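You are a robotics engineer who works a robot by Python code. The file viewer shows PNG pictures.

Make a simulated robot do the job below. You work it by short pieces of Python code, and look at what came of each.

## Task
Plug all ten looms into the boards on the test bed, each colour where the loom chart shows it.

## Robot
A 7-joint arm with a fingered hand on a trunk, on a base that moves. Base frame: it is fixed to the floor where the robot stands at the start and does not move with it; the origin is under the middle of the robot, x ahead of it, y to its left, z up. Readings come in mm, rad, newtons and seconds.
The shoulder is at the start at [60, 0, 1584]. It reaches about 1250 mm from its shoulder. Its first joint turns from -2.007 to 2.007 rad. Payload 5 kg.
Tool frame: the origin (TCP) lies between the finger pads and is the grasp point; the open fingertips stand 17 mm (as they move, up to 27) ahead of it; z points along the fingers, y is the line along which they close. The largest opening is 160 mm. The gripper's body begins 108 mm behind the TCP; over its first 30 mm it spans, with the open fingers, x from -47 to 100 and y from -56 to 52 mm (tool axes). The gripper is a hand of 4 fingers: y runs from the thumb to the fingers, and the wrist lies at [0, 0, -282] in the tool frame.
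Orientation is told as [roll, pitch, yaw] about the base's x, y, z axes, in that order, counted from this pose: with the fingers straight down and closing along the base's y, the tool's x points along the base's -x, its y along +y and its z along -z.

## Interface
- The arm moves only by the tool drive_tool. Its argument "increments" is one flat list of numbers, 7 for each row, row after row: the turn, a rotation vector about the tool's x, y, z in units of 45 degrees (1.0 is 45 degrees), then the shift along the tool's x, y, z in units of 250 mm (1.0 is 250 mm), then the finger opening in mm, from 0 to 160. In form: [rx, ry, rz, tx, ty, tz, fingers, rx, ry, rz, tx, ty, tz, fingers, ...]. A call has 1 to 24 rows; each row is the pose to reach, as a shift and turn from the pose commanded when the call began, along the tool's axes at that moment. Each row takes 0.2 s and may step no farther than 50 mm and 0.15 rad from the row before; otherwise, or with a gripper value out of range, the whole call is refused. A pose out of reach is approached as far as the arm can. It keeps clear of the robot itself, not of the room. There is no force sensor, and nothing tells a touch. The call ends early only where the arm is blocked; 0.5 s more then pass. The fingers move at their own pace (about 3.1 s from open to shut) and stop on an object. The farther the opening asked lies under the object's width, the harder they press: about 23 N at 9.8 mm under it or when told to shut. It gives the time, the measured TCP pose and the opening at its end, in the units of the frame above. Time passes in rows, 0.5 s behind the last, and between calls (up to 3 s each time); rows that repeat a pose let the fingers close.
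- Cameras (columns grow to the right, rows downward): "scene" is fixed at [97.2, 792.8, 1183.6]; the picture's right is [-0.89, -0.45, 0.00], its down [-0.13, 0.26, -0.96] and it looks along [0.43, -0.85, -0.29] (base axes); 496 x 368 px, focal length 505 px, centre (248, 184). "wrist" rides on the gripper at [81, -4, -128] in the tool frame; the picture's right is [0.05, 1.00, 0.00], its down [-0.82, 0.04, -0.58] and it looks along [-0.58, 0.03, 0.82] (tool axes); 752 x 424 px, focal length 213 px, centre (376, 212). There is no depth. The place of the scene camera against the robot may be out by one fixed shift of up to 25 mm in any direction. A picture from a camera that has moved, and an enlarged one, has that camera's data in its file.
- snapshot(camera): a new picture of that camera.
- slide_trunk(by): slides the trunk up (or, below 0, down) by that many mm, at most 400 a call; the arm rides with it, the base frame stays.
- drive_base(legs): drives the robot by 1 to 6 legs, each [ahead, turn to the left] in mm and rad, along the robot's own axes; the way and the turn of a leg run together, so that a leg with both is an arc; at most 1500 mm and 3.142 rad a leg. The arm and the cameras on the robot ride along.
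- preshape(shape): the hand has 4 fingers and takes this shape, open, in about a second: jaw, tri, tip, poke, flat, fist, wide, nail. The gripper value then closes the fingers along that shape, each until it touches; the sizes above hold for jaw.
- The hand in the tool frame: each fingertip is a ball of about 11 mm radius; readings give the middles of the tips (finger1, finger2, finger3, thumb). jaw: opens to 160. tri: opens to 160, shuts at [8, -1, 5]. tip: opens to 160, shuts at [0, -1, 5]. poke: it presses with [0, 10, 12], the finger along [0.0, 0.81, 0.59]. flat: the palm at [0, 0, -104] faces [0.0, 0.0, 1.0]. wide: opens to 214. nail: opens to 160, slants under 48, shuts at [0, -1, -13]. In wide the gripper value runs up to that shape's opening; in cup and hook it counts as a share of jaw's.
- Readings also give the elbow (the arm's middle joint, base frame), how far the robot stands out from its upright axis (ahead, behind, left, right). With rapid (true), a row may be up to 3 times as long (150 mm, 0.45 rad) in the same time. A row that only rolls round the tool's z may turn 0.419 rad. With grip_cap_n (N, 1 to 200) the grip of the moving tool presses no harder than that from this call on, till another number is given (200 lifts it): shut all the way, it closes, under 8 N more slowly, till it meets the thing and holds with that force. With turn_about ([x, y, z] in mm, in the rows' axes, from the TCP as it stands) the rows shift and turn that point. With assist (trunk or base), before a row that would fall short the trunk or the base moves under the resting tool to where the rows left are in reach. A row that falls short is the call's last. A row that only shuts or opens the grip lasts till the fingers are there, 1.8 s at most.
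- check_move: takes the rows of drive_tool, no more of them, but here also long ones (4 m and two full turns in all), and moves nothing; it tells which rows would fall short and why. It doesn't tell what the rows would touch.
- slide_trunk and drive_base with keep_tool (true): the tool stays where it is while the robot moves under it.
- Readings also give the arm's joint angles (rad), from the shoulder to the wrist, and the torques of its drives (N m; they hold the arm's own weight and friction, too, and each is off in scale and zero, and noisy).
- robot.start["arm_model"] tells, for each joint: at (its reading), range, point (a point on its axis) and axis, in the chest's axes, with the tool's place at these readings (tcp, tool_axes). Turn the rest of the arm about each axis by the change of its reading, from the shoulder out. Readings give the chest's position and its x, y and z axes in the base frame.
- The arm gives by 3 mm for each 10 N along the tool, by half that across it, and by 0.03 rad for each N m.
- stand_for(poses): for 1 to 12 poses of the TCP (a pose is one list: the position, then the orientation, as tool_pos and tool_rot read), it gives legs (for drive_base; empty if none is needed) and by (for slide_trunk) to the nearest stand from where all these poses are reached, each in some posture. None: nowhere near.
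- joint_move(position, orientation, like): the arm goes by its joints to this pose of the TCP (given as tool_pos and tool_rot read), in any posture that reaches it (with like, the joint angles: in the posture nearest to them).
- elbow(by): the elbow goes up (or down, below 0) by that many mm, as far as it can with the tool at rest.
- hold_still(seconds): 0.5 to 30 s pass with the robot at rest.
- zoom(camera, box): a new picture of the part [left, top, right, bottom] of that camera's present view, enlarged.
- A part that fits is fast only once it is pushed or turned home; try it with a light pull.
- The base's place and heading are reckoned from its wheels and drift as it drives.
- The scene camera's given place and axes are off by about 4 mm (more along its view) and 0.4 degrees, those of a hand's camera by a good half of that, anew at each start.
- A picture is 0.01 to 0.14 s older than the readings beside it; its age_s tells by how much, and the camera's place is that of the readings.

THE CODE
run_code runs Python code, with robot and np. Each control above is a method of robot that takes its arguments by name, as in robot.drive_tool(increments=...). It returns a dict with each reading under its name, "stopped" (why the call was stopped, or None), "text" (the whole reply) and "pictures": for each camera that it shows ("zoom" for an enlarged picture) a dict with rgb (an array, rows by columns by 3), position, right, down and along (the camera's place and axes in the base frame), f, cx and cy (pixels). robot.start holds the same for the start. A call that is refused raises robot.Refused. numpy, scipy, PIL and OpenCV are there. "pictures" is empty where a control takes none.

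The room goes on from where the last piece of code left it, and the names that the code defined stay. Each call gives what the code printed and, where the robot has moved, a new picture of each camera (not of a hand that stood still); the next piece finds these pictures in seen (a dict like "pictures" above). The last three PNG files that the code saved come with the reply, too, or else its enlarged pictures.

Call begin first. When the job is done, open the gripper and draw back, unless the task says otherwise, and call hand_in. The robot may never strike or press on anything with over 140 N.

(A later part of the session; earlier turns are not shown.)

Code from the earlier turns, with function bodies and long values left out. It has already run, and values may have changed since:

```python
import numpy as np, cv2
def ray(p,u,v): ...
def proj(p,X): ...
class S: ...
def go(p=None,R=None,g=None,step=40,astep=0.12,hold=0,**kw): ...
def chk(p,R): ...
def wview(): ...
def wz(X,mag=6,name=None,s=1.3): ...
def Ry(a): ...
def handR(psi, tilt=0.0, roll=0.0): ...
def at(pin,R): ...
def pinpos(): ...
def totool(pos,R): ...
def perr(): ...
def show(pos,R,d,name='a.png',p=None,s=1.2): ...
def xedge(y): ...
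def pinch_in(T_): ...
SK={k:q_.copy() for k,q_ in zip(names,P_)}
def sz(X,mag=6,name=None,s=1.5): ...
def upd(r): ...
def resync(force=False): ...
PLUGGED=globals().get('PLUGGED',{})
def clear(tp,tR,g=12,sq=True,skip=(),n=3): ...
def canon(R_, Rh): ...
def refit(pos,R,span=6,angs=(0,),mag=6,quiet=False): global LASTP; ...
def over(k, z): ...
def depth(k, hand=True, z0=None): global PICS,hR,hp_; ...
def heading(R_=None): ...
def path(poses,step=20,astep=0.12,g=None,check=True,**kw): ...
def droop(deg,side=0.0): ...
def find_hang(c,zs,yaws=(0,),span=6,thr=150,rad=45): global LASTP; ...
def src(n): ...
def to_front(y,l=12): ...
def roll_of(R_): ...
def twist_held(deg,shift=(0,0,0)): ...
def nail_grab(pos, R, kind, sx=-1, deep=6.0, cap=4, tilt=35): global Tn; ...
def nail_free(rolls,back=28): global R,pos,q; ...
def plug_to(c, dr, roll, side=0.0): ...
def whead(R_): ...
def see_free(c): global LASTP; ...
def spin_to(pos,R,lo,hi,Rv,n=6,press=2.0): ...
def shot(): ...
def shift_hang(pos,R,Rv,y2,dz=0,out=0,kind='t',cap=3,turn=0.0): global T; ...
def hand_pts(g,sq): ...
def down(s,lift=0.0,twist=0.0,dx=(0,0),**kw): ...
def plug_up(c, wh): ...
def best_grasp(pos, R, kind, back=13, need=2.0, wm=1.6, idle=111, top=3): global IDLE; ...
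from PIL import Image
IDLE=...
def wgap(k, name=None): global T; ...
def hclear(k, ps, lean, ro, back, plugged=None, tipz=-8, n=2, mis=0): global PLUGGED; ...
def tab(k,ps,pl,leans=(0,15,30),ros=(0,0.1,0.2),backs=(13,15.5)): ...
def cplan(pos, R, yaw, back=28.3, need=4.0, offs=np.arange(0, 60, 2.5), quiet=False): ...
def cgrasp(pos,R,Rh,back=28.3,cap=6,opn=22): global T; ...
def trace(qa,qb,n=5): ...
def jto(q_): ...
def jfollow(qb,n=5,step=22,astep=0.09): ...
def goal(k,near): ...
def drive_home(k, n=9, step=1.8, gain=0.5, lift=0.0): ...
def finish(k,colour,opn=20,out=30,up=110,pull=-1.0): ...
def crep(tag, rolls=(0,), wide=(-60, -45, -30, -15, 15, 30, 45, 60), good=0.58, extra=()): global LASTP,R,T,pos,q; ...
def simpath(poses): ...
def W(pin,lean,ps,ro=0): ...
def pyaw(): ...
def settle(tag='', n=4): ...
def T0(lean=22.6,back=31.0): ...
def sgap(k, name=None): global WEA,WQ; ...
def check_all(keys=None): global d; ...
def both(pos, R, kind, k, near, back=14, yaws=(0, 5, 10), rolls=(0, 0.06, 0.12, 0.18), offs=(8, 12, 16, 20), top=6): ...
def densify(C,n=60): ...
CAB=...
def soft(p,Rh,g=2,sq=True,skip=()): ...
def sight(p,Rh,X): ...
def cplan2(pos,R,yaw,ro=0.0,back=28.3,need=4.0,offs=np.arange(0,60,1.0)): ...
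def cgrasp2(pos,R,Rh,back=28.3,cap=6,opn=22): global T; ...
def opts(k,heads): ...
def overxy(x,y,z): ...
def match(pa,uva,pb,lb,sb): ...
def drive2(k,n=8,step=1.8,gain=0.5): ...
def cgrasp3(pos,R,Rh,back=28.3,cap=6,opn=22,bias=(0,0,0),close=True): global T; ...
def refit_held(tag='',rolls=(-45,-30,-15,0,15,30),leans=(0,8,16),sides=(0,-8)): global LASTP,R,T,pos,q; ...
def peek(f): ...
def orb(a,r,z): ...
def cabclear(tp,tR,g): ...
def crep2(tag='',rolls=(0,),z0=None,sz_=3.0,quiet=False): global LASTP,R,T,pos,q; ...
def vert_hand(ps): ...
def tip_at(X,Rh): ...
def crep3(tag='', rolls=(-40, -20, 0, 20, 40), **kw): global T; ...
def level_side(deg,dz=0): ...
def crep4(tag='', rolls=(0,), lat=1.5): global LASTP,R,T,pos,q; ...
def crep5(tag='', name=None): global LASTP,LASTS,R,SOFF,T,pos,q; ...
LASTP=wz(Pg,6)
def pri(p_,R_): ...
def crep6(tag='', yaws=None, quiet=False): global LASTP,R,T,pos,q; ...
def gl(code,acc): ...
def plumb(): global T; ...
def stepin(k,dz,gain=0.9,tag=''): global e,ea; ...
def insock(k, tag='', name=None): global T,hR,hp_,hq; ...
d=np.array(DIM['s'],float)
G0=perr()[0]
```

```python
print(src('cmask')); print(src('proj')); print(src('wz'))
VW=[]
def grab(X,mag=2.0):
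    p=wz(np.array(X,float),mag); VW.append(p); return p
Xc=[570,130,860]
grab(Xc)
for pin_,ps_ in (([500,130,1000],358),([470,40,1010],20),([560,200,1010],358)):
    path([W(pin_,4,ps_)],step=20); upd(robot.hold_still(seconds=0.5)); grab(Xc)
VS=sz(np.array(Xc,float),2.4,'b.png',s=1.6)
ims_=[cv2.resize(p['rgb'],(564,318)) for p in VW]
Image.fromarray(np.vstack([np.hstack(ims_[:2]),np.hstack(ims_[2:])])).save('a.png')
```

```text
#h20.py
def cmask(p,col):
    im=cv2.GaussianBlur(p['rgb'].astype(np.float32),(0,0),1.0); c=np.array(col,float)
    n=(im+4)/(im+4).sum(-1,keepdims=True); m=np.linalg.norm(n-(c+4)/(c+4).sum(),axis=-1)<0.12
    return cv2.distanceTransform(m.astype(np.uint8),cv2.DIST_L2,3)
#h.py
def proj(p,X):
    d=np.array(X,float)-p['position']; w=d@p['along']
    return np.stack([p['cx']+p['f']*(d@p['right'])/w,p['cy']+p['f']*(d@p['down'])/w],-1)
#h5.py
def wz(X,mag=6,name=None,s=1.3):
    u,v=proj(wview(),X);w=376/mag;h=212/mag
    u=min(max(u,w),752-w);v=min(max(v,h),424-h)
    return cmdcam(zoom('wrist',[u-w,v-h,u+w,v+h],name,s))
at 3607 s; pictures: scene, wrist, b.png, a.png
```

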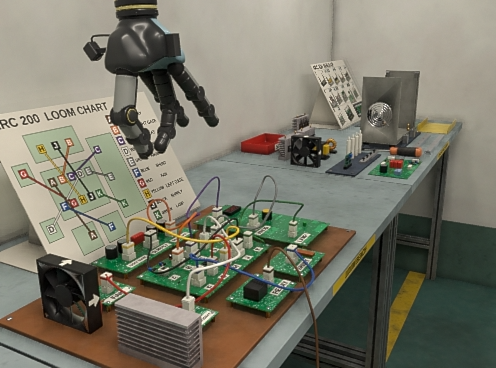

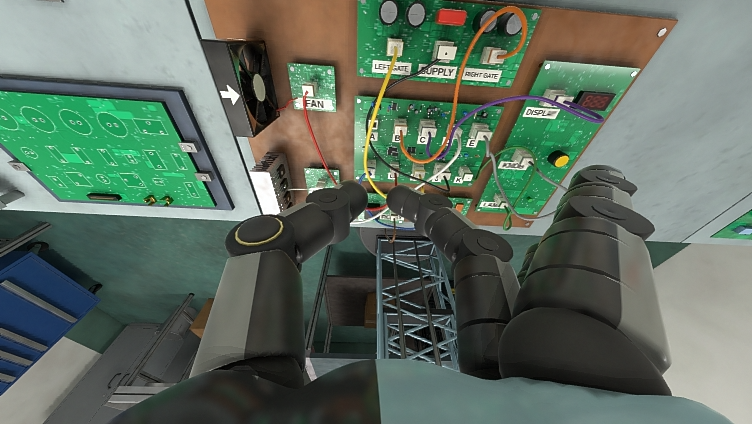

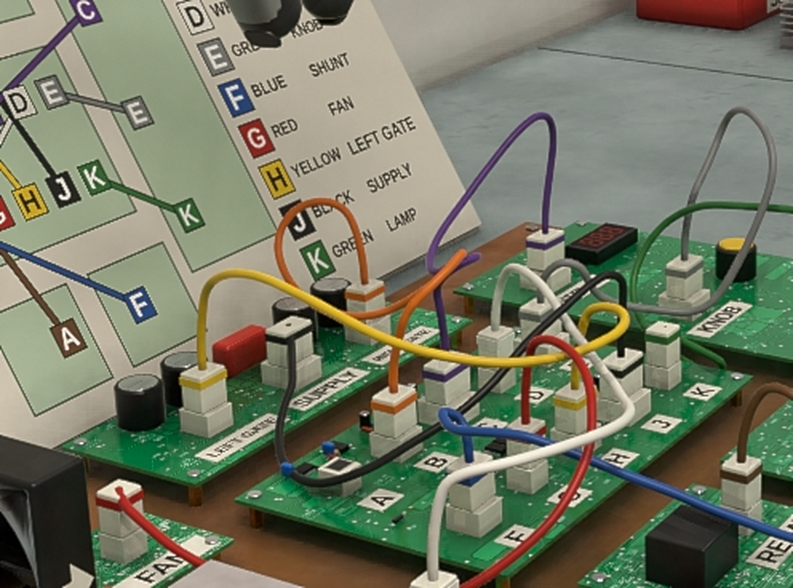

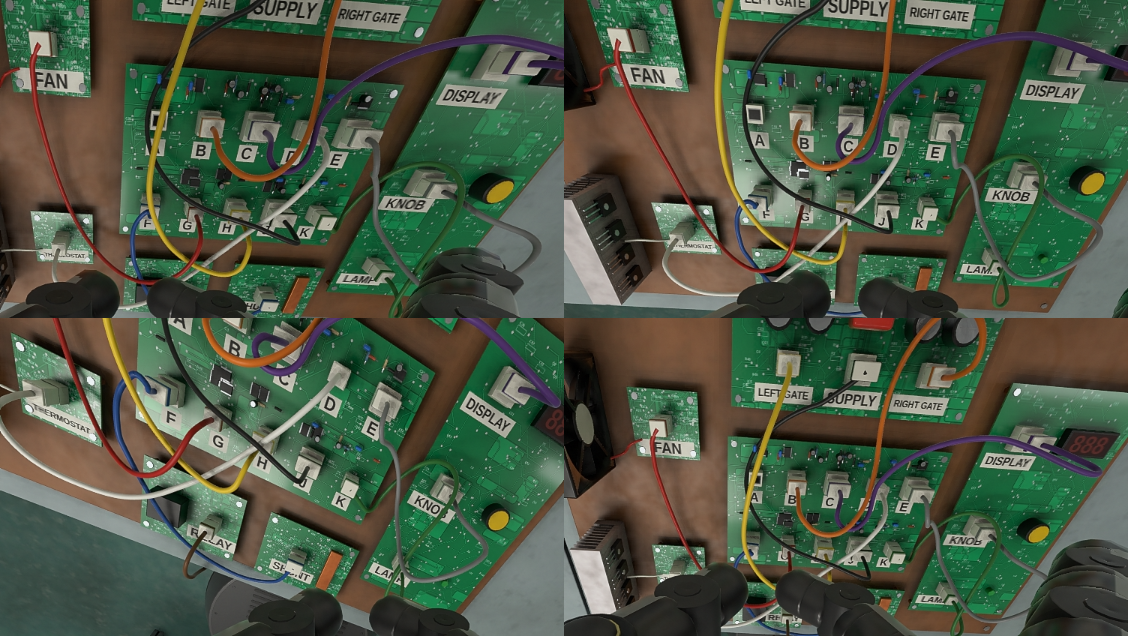

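```python
def hsvmask(p,h0,h1,s0,v0):
    hsv=cv2.cvtColor(cv2.GaussianBlur(p['rgb'],(0,0),0.8),cv2.COLOR_RGB2HSV); hh=hsv[...,0].astype(int)*2
    return (hh>=h0)&(hh<=h1)&(hsv[...,1]>s0)&(hsv[...,2]>v0)
gx,gy,gz=np.meshgrid(np.arange(420,700,2.),np.arange(0,250,2.),np.arange(828,930,2.),indexing='ij'); VX=np.stack([gx,gy,gz],-1).reshape(-1,3)
def carve(h0,h1,s0,v0,tol=2.6):
    bad=np.zeros(len(VX)); seen_=np.zeros(len(VX))
    for p in VW+[VS]:
        m=hsvmask(p,h0,h1,s0,v0); dt=cv2.distanceTransform((~m).astype(np.uint8),cv2.DIST_L2,3)
        uv=proj(p,VX); w=(VX-p['position'])@p['along']; ins=(uv[:,0]>=0)&(uv[:,0]<m.shape[1]-1)&(uv[:,1]>=0)&(uv[:,1]<m.shape[0]-1)
        dd=np.zeros(len(VX)); dd[ins]=dt[uv[ins,1].round().astype(int),uv[ins,0].round().astype(int)]*w[ins]/p['f']
        bad+=(dd>(1.2 if p is VS else tol))*(2 if p is VS else 1); seen_+=ins
    return VX[(bad==0)&(seen_>=3)]
CV={'yellow':carve(42,58,150,90),'orange':carve(16,32,165,125),'purple':carve(255,295,90,40)}
import matplotlib
```

```text
Traceback (most recent call last):
  File "code668", line 14, in <module>
    import matplotlib
ModuleNotFoundError: No module named 'matplotlib'
at 3607 s; pictures: none, as the robot has not moved
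```

```python
def drawmap(extra=(),name='a.png'):
    s=3; im=np.full((int(330*s),int(330*s),3),40,np.uint8); f=lambda X:(int((300-X[1])*s),int((700-X[0])*s))
    for kk,v in SK.items():
        c_=f(v); cv2.rectangle(im,(c_[0]-18,c_[1]-17),(c_[0]+18,c_[1]+17),(200,200,200),1); cv2.putText(im,kk,(c_[0]-14,c_[1]+32),0,0.45,(255,255,255),1)
    for nm,col in (('yellow',(255,230,0)),('orange',(255,130,0)),('purple',(170,80,255))):
        last=[]
        for X in CV[nm]: cv2.circle(im,f(X),2,col,-1)
        for X in CV[nm][np.argsort(-CV[nm][:,2])]:
            if all(np.linalg.norm(X[:2]-l[:2])>22 for l in last):
                last.append(X); cv2.putText(im,'%d'%X[2],(f(X)[0]+8,f(X)[1]),0,0.45,(255,255,255),1)
    for X,r_,col in extra: cv2.circle(im,f(X),int(r_*s),col,1)
    Image.fromarray(im).save(name)
print({k_:len(v) for k_,v in CV.items()}); drawmap()
print({k_:(len(v),v[0],v[-1]) for k_,v in CAB.items()})
```

```text
{'yellow': 943, 'orange': 440, 'purple': 518}
{'green': (80, array([476.82,  35.13, 818.78]), array([423., -36., 830.])), 'white': (80, array([547.12,  83.5 , 829.  ]), array([446., 293., 830.])), 'yellow': (80, array([479.49, 128.28, 832.32]), array([641.41, 181.14, 832.41])), 'purple': (90, array([548.96, 120.33, 838.98]), array([592.39, -49.71, 830.21])), 'orange': (80, array([550.18, 166.2 , 832.2 ]), array([637.,  61., 830.])), 'black': (80, array([477.91,  88.84, 831.6 ]), array([635.5 , 123.45, 830.39])), 'blue': (80, array([482.88, 205.86, 832.26]), array([380.,  72., 826.]))}
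at 3607 s; pictures: a.png
```

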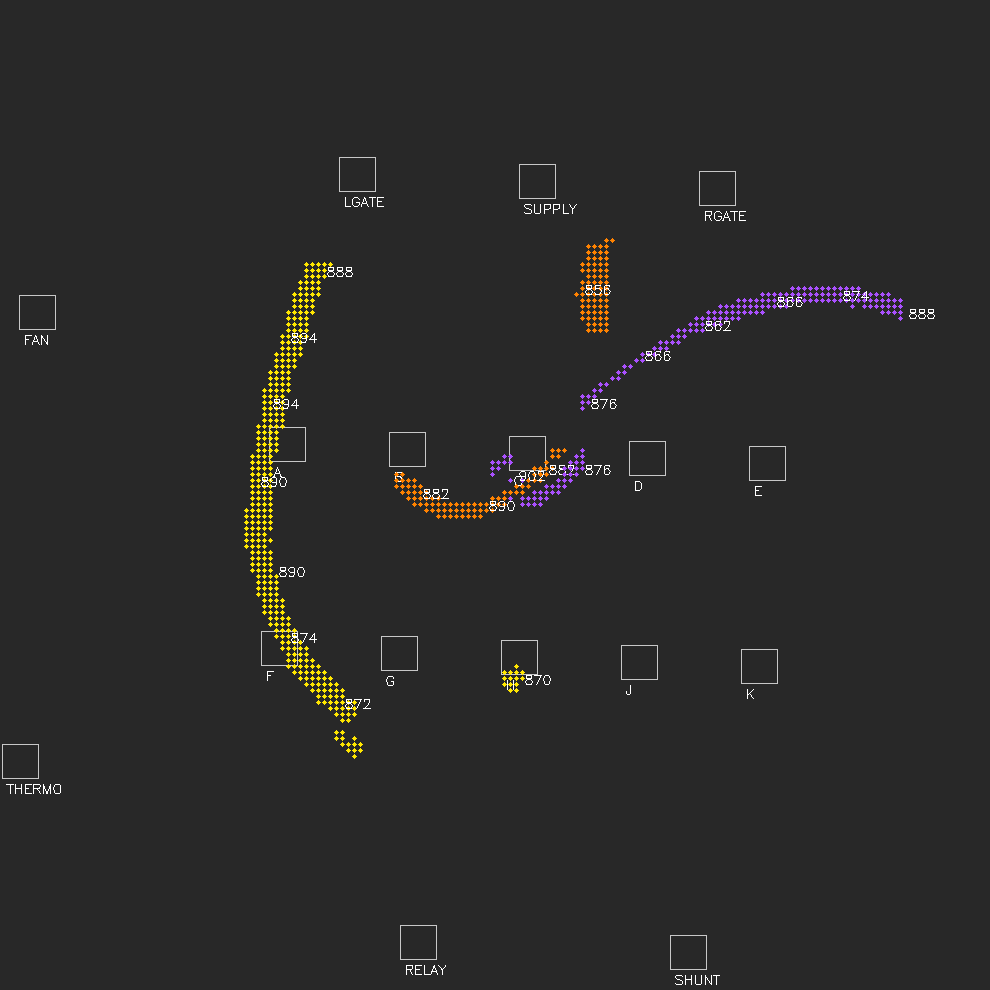

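```python
k='A'; y=165; xe=xedge(y)
path([W([450,180,1060],6,358)],step=20)
to_front(y)
print(pinpos(),np.degrees(heading()))
poses=[W([xe-60,y,940],4,178),W([xe-110,y,810],4,178),W([xe-105,y,690],8,178)]
simpath(poses); path(poses)
```

```text
want [-0.77  0.68 -0.5   2.21 -2.04 -0.25  0.92]
joint move None [-0.41 -0.93  1.47] [-0.824, 0.693, -0.538, 2.211, -2.0, -0.276, 0.899]
resync [-0.41 -0.93  1.47] [1.01 1.46 0.11]
[ 419.99  163.46 1061.51] 177.81522443284462
   [251. 165. 940.] [-0.92  0.92 -0.49  2.43 -1.05 -0.4   0.1 ] 
   [201. 165. 810.] [-1.04  1.28 -0.45  2.37 -0.67 -0.63 -0.05] 
   [206. 165. 690.] [-1.1   1.56 -0.41  2.18 -0.44 -0.71 -0.08]
at 3621 s; pictures: scene, wrist
```

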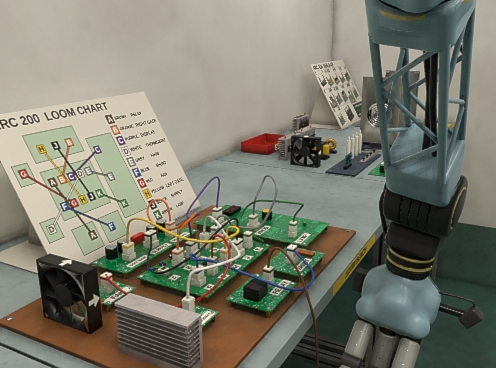

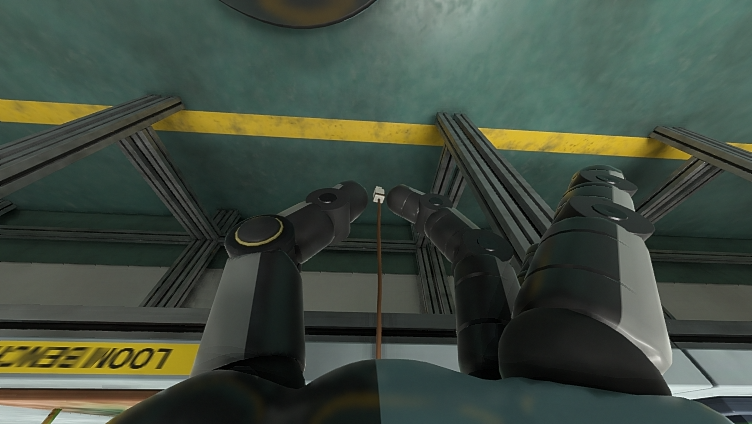

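```python
p=wview(); o,v=ray(p,379,195); c=o+v*(285-o[0])/v[0]; print(c)
pos,R,q=find_hang(c,[droop(80),droop(90)],yaws=np.arange(0,180,15),rad=55)
show(pos,R,d,'a.png',p=LASTP)
for yaw in (0,10,20,30):
    for ro in (0,):
        cplan2(pos,R,yaw,ro,back=27.7,need=4.0)
```

```text
[285.   169.45 584.71]
hang [293.18 169.35 566.73] nose [ 0.02 -0.01 -1.  ] droop 91 width [ 0.25  0.97 -0.01] q 0.86 from edge 17
plan: yaw 0 off 16.0 (5.7, 'palm', 'bench') heading 166 z [ 0.29 -0.08 -0.95]
plan: yaw 10 off 14.0 (5.9, 'palm', 'bench') heading 176 z [ 0.26 -0.03 -0.96]
plan: yaw 20 off 15.0 (4.7, 'palm', 'bench') heading 186 z [ 0.28  0.01 -0.96]
plan: yaw 30 off 18.0 (5.8, 'palm', 'bench') heading 196 z [ 0.32  0.07 -0.95]
at 3621 s; pictures: a.png
```

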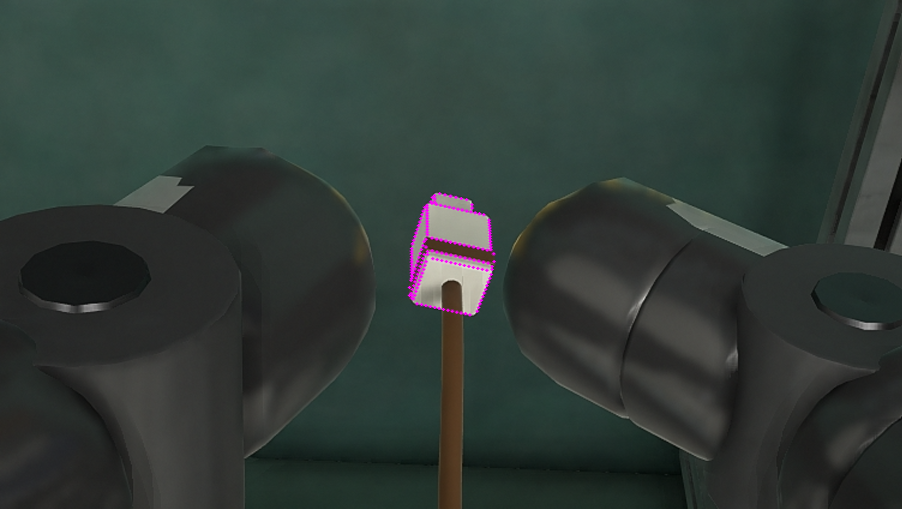

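```python
print(IDLE)
IDLE0=IDLE
for IDLE in (95,115):
    for ps_ in (0,10,20,30,40):
        print(IDLE,ps_,hclear('A',ps_,17,0.0,29,n=3))
IDLE=IDLE0
ex=[]
for ps_,col in ((5,(0,255,0)),(20,(0,200,255)),(35,(255,80,80))):
    Rh=handR(np.radians(ps_),-np.radians(17),0); tp=at(SK['A']+[0,0,29],Rh)
    for sx in (30,-30):
        for l,r_ in (((sx,115,-7),11.5),((sx,71,-61),12)):
            X=tp+Rh@np.array(l,float); ex.append((X,r_,col)); print(ps_,sx,X)
    for l in ((0,52,-46),(0,-52,-48)):
        X=tp+Rh@np.array(l,float); ex.append((X,13,col))
drawmap(ex)
```

```text
None
95 0 [(10.6, 'idle+30', 'parts2'), (11.0, 'f2', 'Bplug'), (12.0, 'idle+30', 'Cplug')]
95 10 [(10.8, 'idle-30', 'Cplug'), (11.4, 'f2', 'Bplug'), (14.1, 'idle-30', 'Dplug')]
95 20 [(10.2, 'idle-30', 'Cplug'), (12.1, 'f2', 'Bplug'), (13.1, 'idle-30', 'Dplug')]
95 30 [(1.6, 'idle+30', 'SUPPLYplug'), (10.2, 'idle+30', 'SUPPLY'), (13.3, 'f2', 'Bplug')]
95 40 [(4.4, 'idle+30', 'SUPPLYplug'), (12.0, 'idle+30', 'LGATEplug'), (13.8, 'idle+30', 'SUPPLY')]
115 0 [(11.0, 'f2', 'Bplug'), (18.7, 'idle+30', 'Dplug'), (22.7, 'idle+30', 'parts2')]
115 10 [(11.4, 'f2', 'Bplug'), (20.4, 'idle-30', 'Dplug'), (21.8, 'f2nail', 'parts2')]
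115 20 [(10.4, 'idle+30', 'SUPPLYplug'), (12.1, 'f2', 'Bplug'), (20.8, 'f2nail', 'parts2')]
115 30 [(2.3, 'idle+30', 'SUPPLYplug'), (13.3, 'f2', 'Bplug'), (19.9, 'f2nail', 'parts2')]
115 40 [(2.7, 'idle+30', 'SUPPLYplug'), (14.7, 'f2', 'Bplug'), (19.1, 'f2nail', 'parts2')]
5 30 [593.83  92.45 843.63]
5 30 [605.72 137.66 895.27]
5 -30 [536.67  87.45 861.17]
5 -30 [548.56 132.66 912.81]
20 30 [621.32 107.16 843.63]
20 30 [621.11 153.9  895.27]
20 -30 [567.4   87.53 861.17]
20 -30 [567.19 134.28 912.81]
35 30 [644.07 128.47 843.63]
35 30 [631.76 173.57 895.27]
35 -30 [597.07  95.56 861.17]
35 -30 [584.76 140.66 912.81]
at 3621 s; pictures: a.png
```

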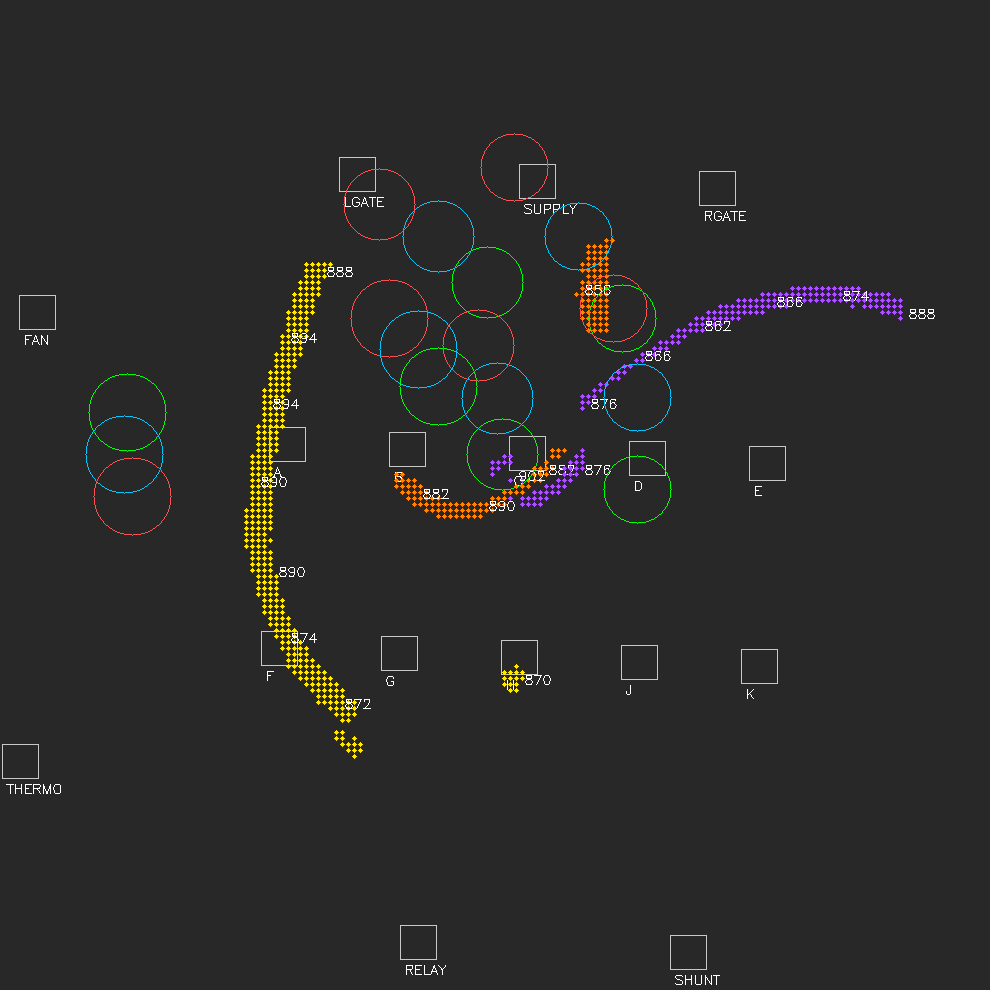

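```python
Rc=cplan2(pos,R,17,0.0,back=27.9,need=7.0)
print(chk(at(pos-28*R[:,2],Rc),Rc)[:80])
cgrasp3(pos,R,Rc,back=27.9,cap=6,close=False)
pos,R,q=refit(pos,R,4)
show(pos,R,d,'a.png',p=wz(pos,6))
```

```text
plan: yaw 17 off 16.0 (8.6, 'palm', 'bench') heading 183 z [ 0.3   0.   -0.96]
every row is in reach
fingertips at the last pose, as now bent (base frame): [[2
plug [293.11 169.75 566.36] nose [ 0.02 -0.01 -1.  ] width [ 0.25  0.97 -0.  ] q 0.84
around [  0.82  -0.9  -28.42] 0.83
around [  1.49  -0.79 -27.87] 0.83
plug [298.18 171.88 565.84] nose [-0.   -0.01 -1.  ] width [ 0.22  0.98 -0.01] q 0.83
at 3629 s; pictures: scene, wrist, a.png
```

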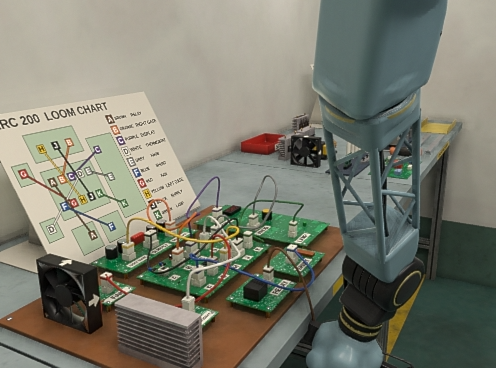

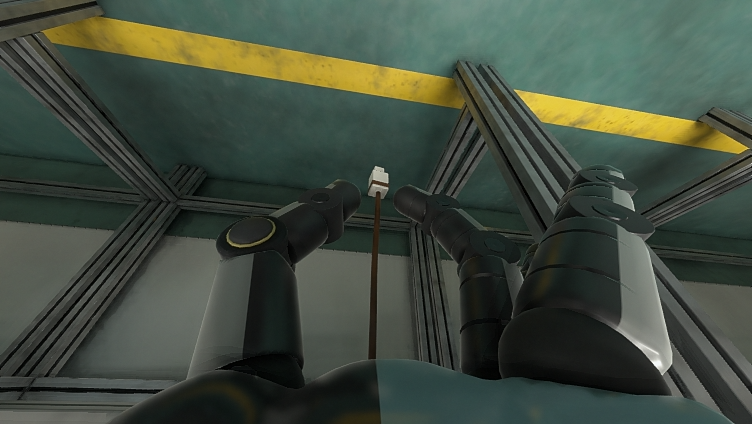

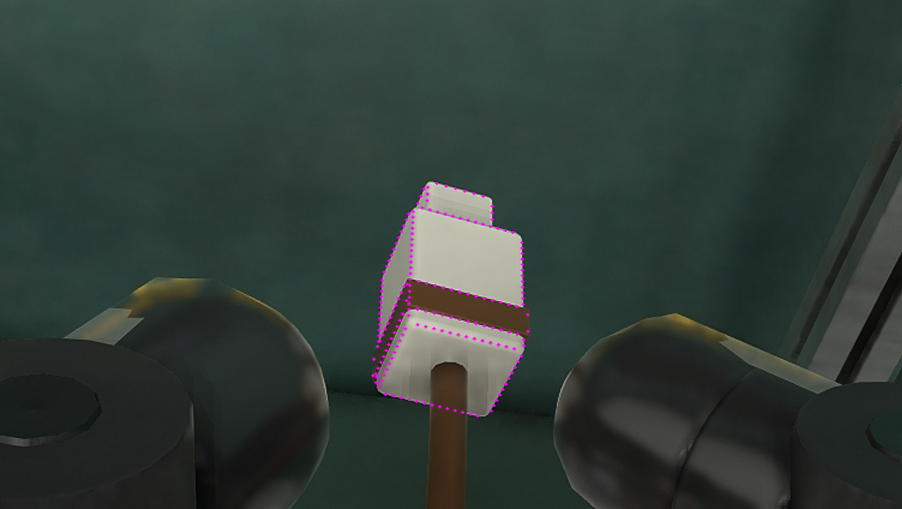

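```python
print(pinch_in(totool(pos,canon(R,S.cR))))
pp=pinpos(); Rc2=S.cR@Ry(np.radians(-3.5))
if Rc2[0,2]<S.cR[0,2]: Rc2=S.cR@Ry(np.radians(3.5))
print(Rc2[:,2])
go(at(pp,Rc2),Rc2,step=3,astep=0.02,quiet=True); upd(robot.hold_still(seconds=2.0))
for it in range(3):
    pos,R,q=refit(pos,R,4,quiet=True); R=canon(R,S.cR); pi_=pinch_in(totool(pos,R)); print(pos,pi_,q)
    err=pos-27.9*R[:,2]-pinpos()
    if np.linalg.norm(err)<0.6: break
    go(S.cp+err,S.cR,step=2,quiet=True); upd(robot.hold_still(seconds=1.5))
show(pos,R,d,'a.png',p=wz(pos,6))
```

```text
[  2.7   -1.59 -27.88]
[ 0.35  0.   -0.94]
[297.27 171.45 565.81] [  0.8   -0.53 -27.98] 0.826708402797466
[297.33 171.15 565.79] [  0.12   0.26 -27.92] 0.8269352858303157
at 3635 s; pictures: scene, wrist, a.png
```

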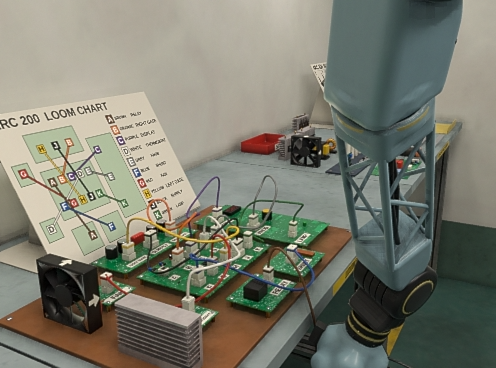

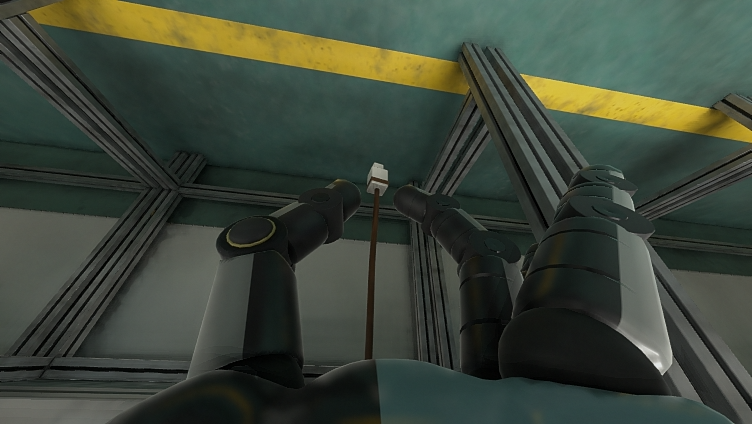

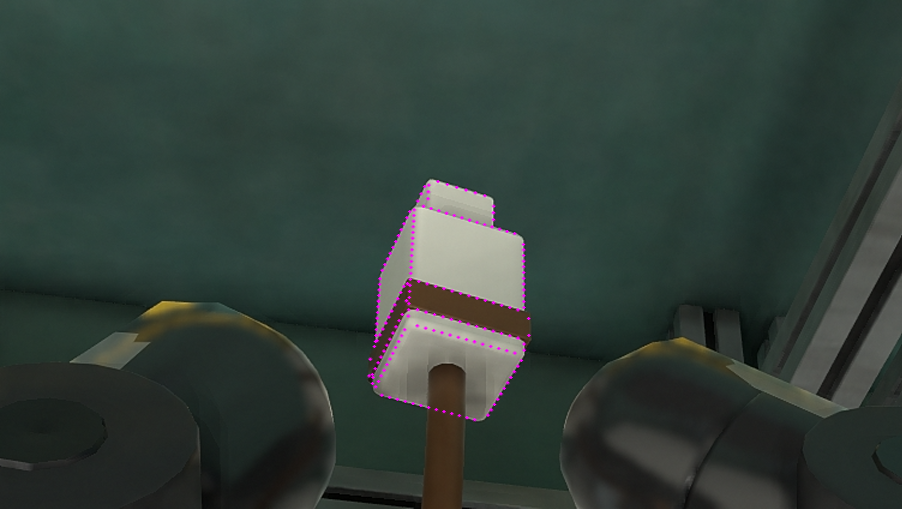

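```python
T=totool(pos,R)
go(g=9,hold=3,quiet=True)
go(g=0,hold=8,grip_cap_n=6,quiet=True)
crep('closed',rolls=(0,15,-15))
show(pos,R,d,'a.png',p=LASTP)
```

```text
closed g 0.2 pin [  0.96   1.03 -26.99] lean 18.5 side 4.4 yaw 6.4 q 0.45 idle 109.0 108.4
at 3639 s; pictures: scene, wrist, a.png
```

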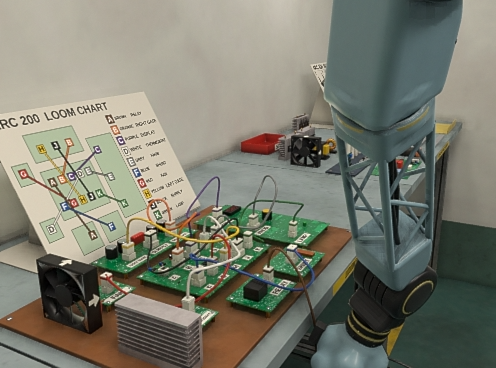

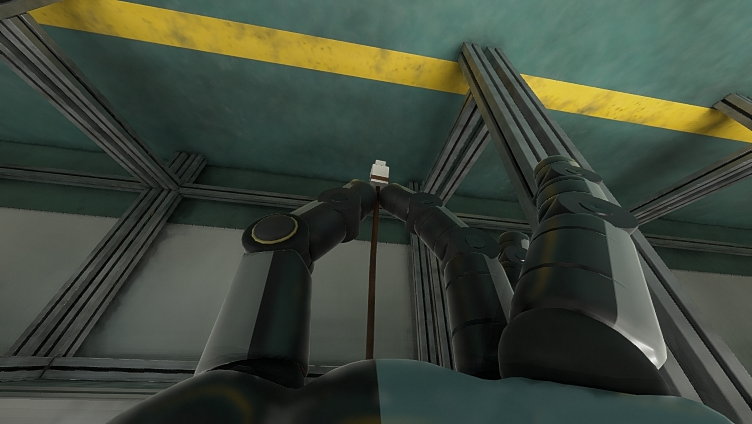

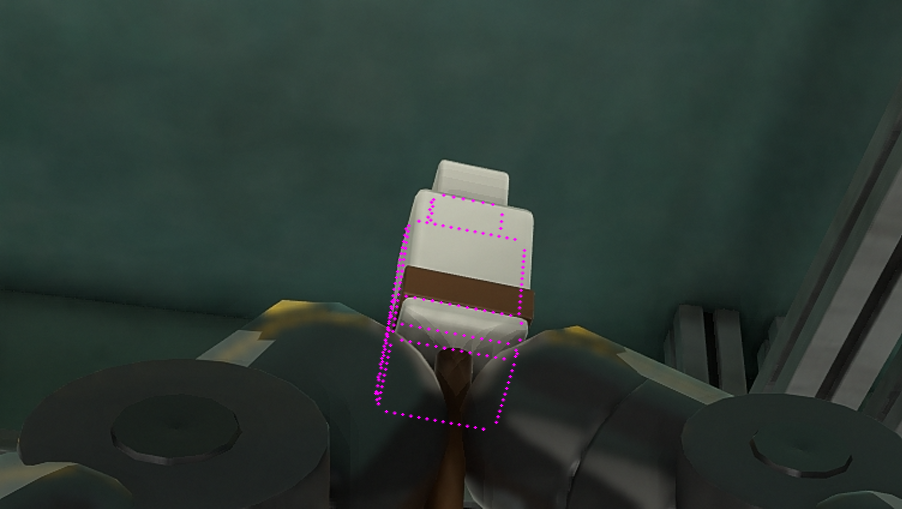

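```python
go(g=0,hold=1,grip_cap_n=8,quiet=True)
poses=[W([272,171,630],20,183),W([225,171,710],16,183),W([215,171,820],14,183),W([235,180,920],14,180)]
simpath(poses); path(poses,step=14)
upd(robot.hold_still(seconds=1.0))
refit_held('up',rolls=(-10,0,10),leans=(18,23,28),sides=(0,4))
sz(np.array([330,165,860.]),2.0,'b.png')
```

```text
[272. 171. 630.] [-1.01  1.65 -0.34  2.04 -0.07 -0.74 -0.51] 
   [225. 171. 710.] [-1.04  1.49 -0.33  2.24 -0.15 -0.76 -0.48] 
   [215. 171. 820.] [-1.02  1.24 -0.36  2.44 -0.26 -0.7  -0.5 ] 
   [235. 180. 920.] [-0.98  0.96 -0.4   2.52 -0.33 -0.5  -0.5 ] 
up g 0.2 pin [ -0.83   0.32 -29.07] lean 20.9 side 4.2 yaw 4.2 q 0.79 idle 95.3 95.3
at 3647 s; pictures: scene, wrist, a.png, b.png
```

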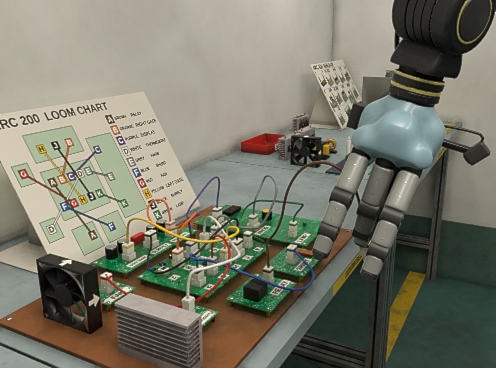

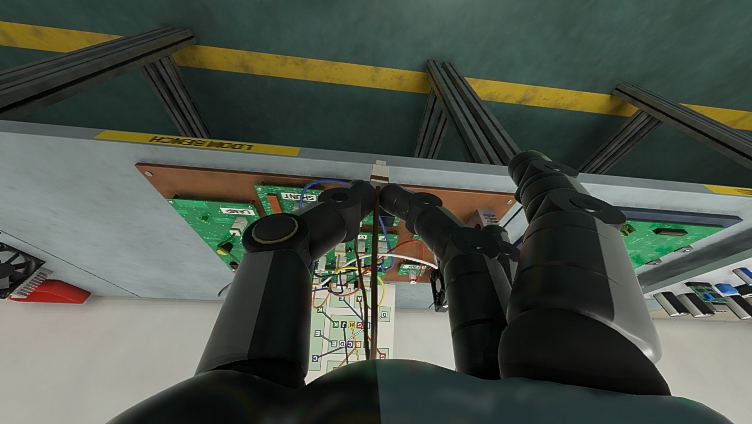

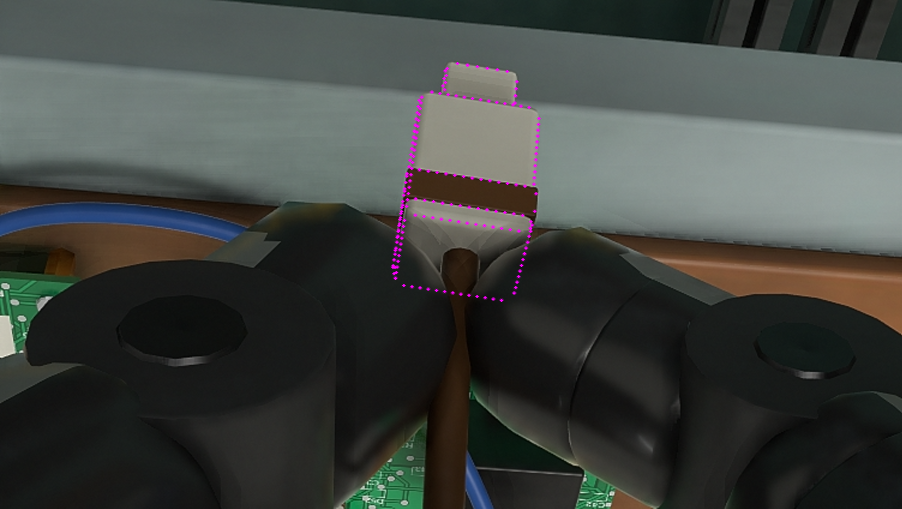

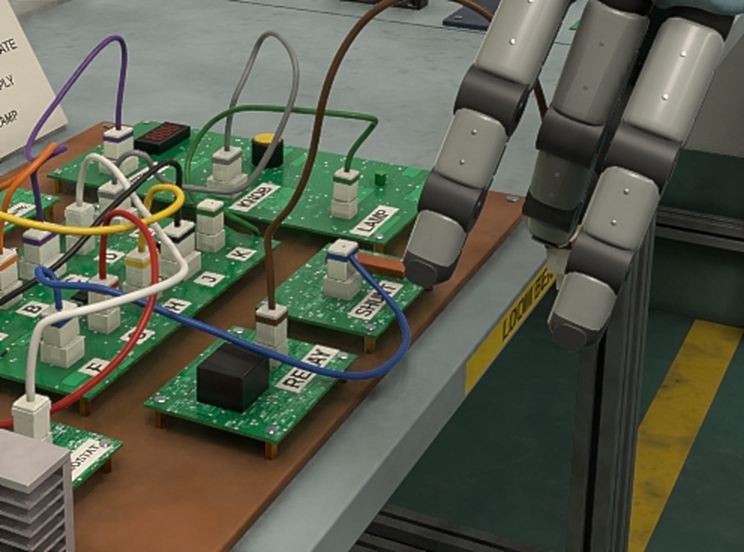

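```python
def orb2(a,r,z): return [SK['RELAY'][0]+r*np.cos(np.radians(a)),SK['RELAY'][1]+r*np.sin(np.radians(a)),z]
poses=[W(orb2(150,152,940),16,155),W(orb2(120,150,948),17,125),W(orb2(90,150,950),18,95),W(orb2(60,155,950),19,62),W(orb2(38,170,950),20,32),W([552,245,950],21,5)]
simpath(poses+[W([552,204,841],21,2)])
print([clear(*p_,g=2,n=1)[0] for p_ in poses])
path(poses[:3],step=16,astep=0.08); crep('90')
sz(np.array([400,220,900.]),2.0,'b.png')
```

```text
[254. 237. 940.] [-1.08  0.87 -0.36  2.39 -0.06 -0.18 -0.23] 
   [311. 290. 948.] [-1.12  0.91 -0.41  2.13  0.15  0.22  0.07] 
   [386. 311. 950.] [-1.03  1.   -0.46  1.83  0.25  0.57  0.42] 
   [463. 295. 950.] [-0.88  1.11 -0.49  1.55  0.36  0.88  0.78] 
   [520. 265. 950.] [-0.72  1.19 -0.51  1.35  0.48  1.09  1.11] 
   [552. 245. 950.] [-0.61  1.23 -0.52  1.26  0.62  1.2   1.43] 
   [552. 204. 841.] [-0.55  1.39 -0.51  1.19  0.7   1.11  1.4 ] 
[(107.6, 'idle-30', 'sink'), (71.2, 'idle+30', 'sink'), (72.5, 'idle+30', 'sink'), (80.2, 'idle+30', 'fan'), (92.4, 'th', 'fan'), (97.9, 'thnail', 'fan')]
90 g 0.2 pin [ -0.47   0.4  -29.15] lean 22.6 side 3.3 yaw 13.9 q 0.93 idle 96.8 98.2
at 3651 s; pictures: scene, wrist, b.png
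```

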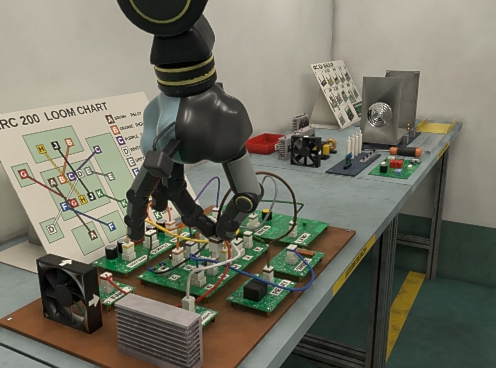

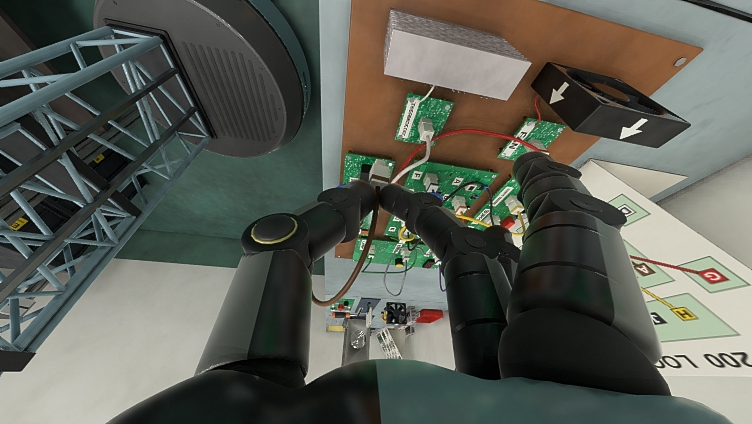

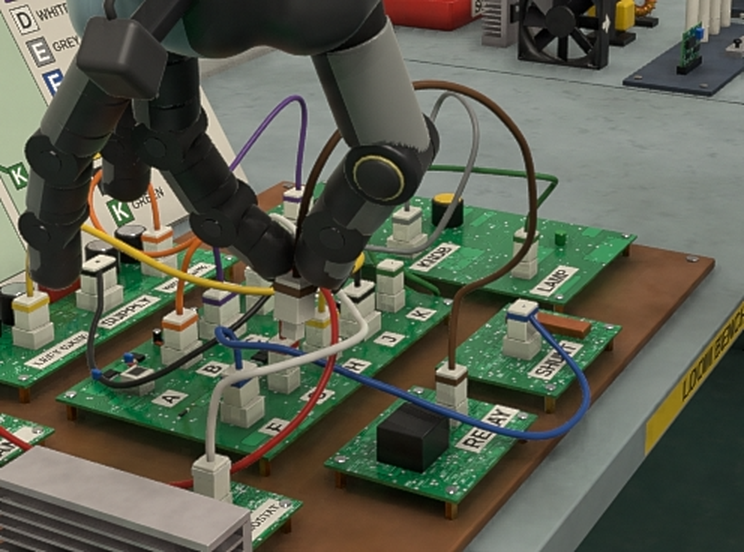

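```python
path(poses[3:4],step=16,astep=0.08); crep('60',rolls=(0,12,-12))
path(poses[4:5],step=16,astep=0.08); settle('38')
show(pos,R,d,'a.png',p=LASTP)
sz(np.array([470,220,900.]),2.0,'b.png')
```

```text
60 g 0.2 pin [ -0.46   0.4  -29.27] lean 23.2 side 3.7 yaw 14.7 q 0.96 idle 94.9 95.0
38 g 0.2 pin [ -0.36   0.22 -29.31] lean 24.0 side 3.3 yaw 15.4 q 0.96 idle 108.1 107.3 | world 18.5
at 3657 s; pictures: scene, wrist, a.png, b.png
```

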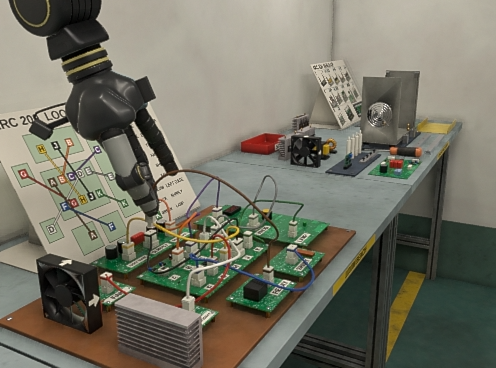

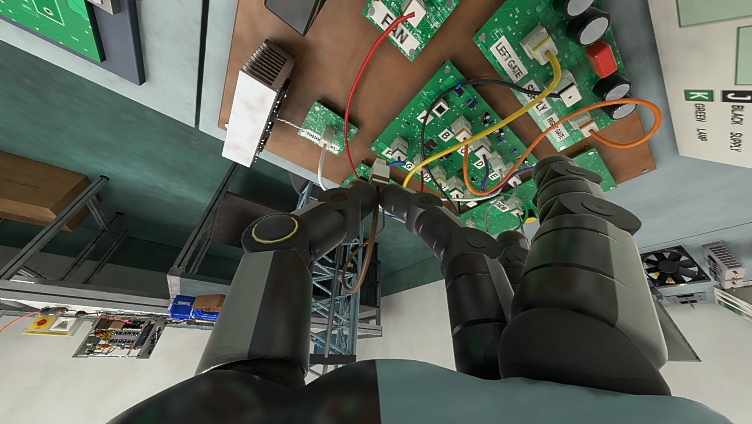

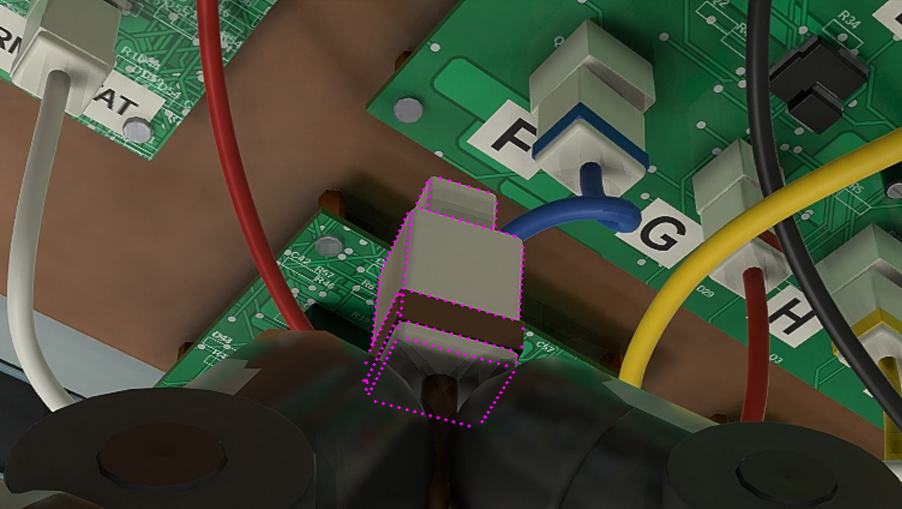

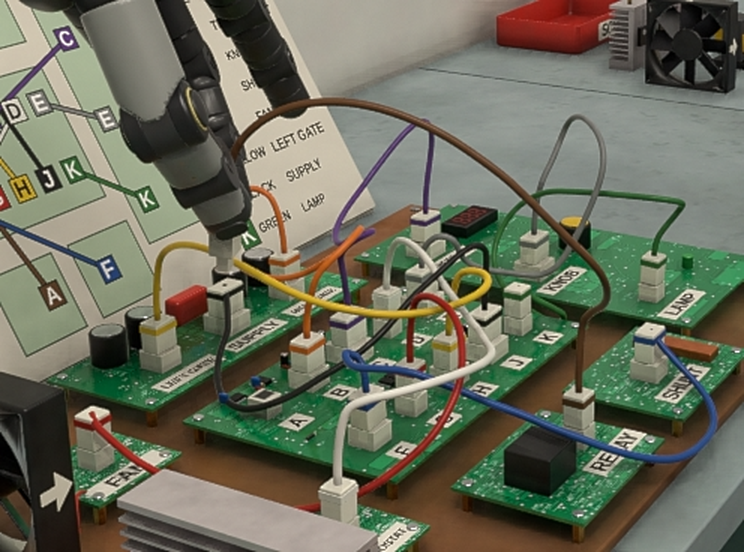

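```python
go(g=0,hold=4,grip_cap_n=4,quiet=True); crep('eased')
for nm in CV: CAB[nm+'2']=CV[nm][::4]
CAB.pop('yellow',None)
IDLE=108
OFF=np.zeros(3); tp,Rh=over('A',-8.5); print(np.degrees(heading(Rh)),clear(tp,Rh,g=2,skip=('A',),n=4)); print(soft(tp,Rh))
for sx in (30,-30): print(tp+Rh@np.array([sx,108,-2.]),tp+Rh@np.array([sx,68,-60.]))
for dy,z in ((30,95),(30,60),(0,60),(0,25)):
    t2=over('A',z)[0]+[0,dy,0]; print(dy,z,clear(t2,Rh,g=2,n=1),soft(t2,Rh))
```

```text
eased g 0.2 pin [ -0.18   0.12 -29.48] lean 24.2 side 3.0 yaw 15.7 q 0.92 idle 109.7 110.2
13.483574325375209 [(10.4, 'f2', 'Bplug'), (13.3, 'idle-30', 'Dplug'), (14.7, 'idle+30', 'SUPPLYplug'), (17.8, 'idle+30', 'SUPPLY')]
[(-12, 'idle-30', 'purple'), (-8, 'idle+30', 'orange2'), (-5, 'idle-30', 'purple2')]
[606.03 106.56 829.41] [620.47 148.29 884.31]
[553.1   92.56 853.97] [567.54 134.29 908.87]
30 95 [(95.5, 'idle+30', 'SUPPLYplug')] [(36, 'f2nail', 'yellow2'), (48, 'idle-30', 'purple2'), (54, 'f2nail', 'black')]
30 60 [(62.4, 'idle+30', 'SUPPLYplug')] [(5, 'f2', 'yellow2'), (15, 'idle-30', 'purple2'), (24, 'f2nail', 'black')]
0 60 [(62.0, 'idle+30', 'SUPPLYplug')] [(4, 'th', 'yellow2'), (21, 'th', 'black'), (29, 'idle+30', 'orange2')]
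0 25 [(31.6, 'idle+30', 'SUPPLYplug')] [(-5, 'th', 'black'), (-5, 'th', 'yellow2'), (-4, 'idle+30', 'orange2')]
at 3658 s; pictures: scene, wrist, 5277_zoom.png
```

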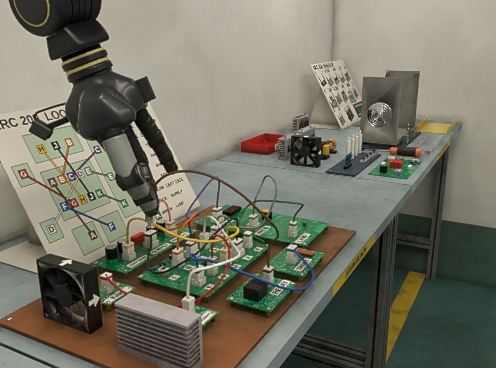

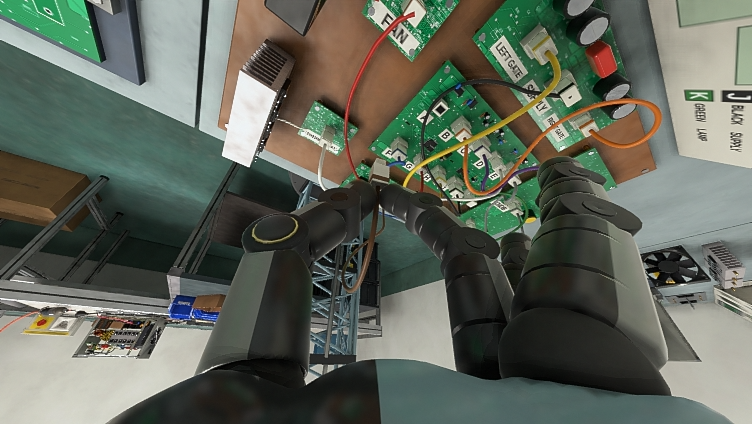

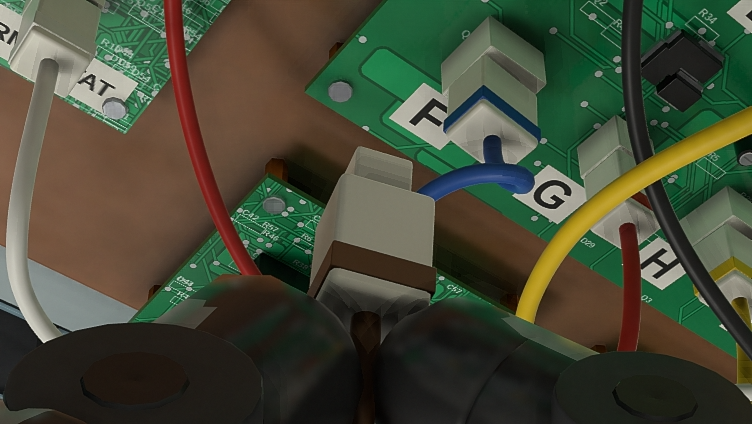

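```python
def oA(dy,z):
    t2,R_=over('A',z); return (t2+[0,dy,0],R_)
path([oA(32,98),oA(30,54)],step=10,astep=0.05); crep('left')
path([oA(0,54)],step=5,astep=0.05); crep('over')
pA=wz(SK['A']+[0,0,35],2.6,'a.png',s=1.3)
sz(np.array([560,170,870.]),2.6,'b.png')
```

```text
left g 0.2 pin [  0.05   0.09 -29.66] lean 24.9 side 2.9 yaw 15.7 q 0.89 idle 109.7 110.2
over g 0.2 pin [  0.14   0.04 -29.71] lean 25.0 side 2.8 yaw 16.0 q 0.88 idle 109.7 110.2
at 3663 s; pictures: scene, wrist, a.png, b.png
```

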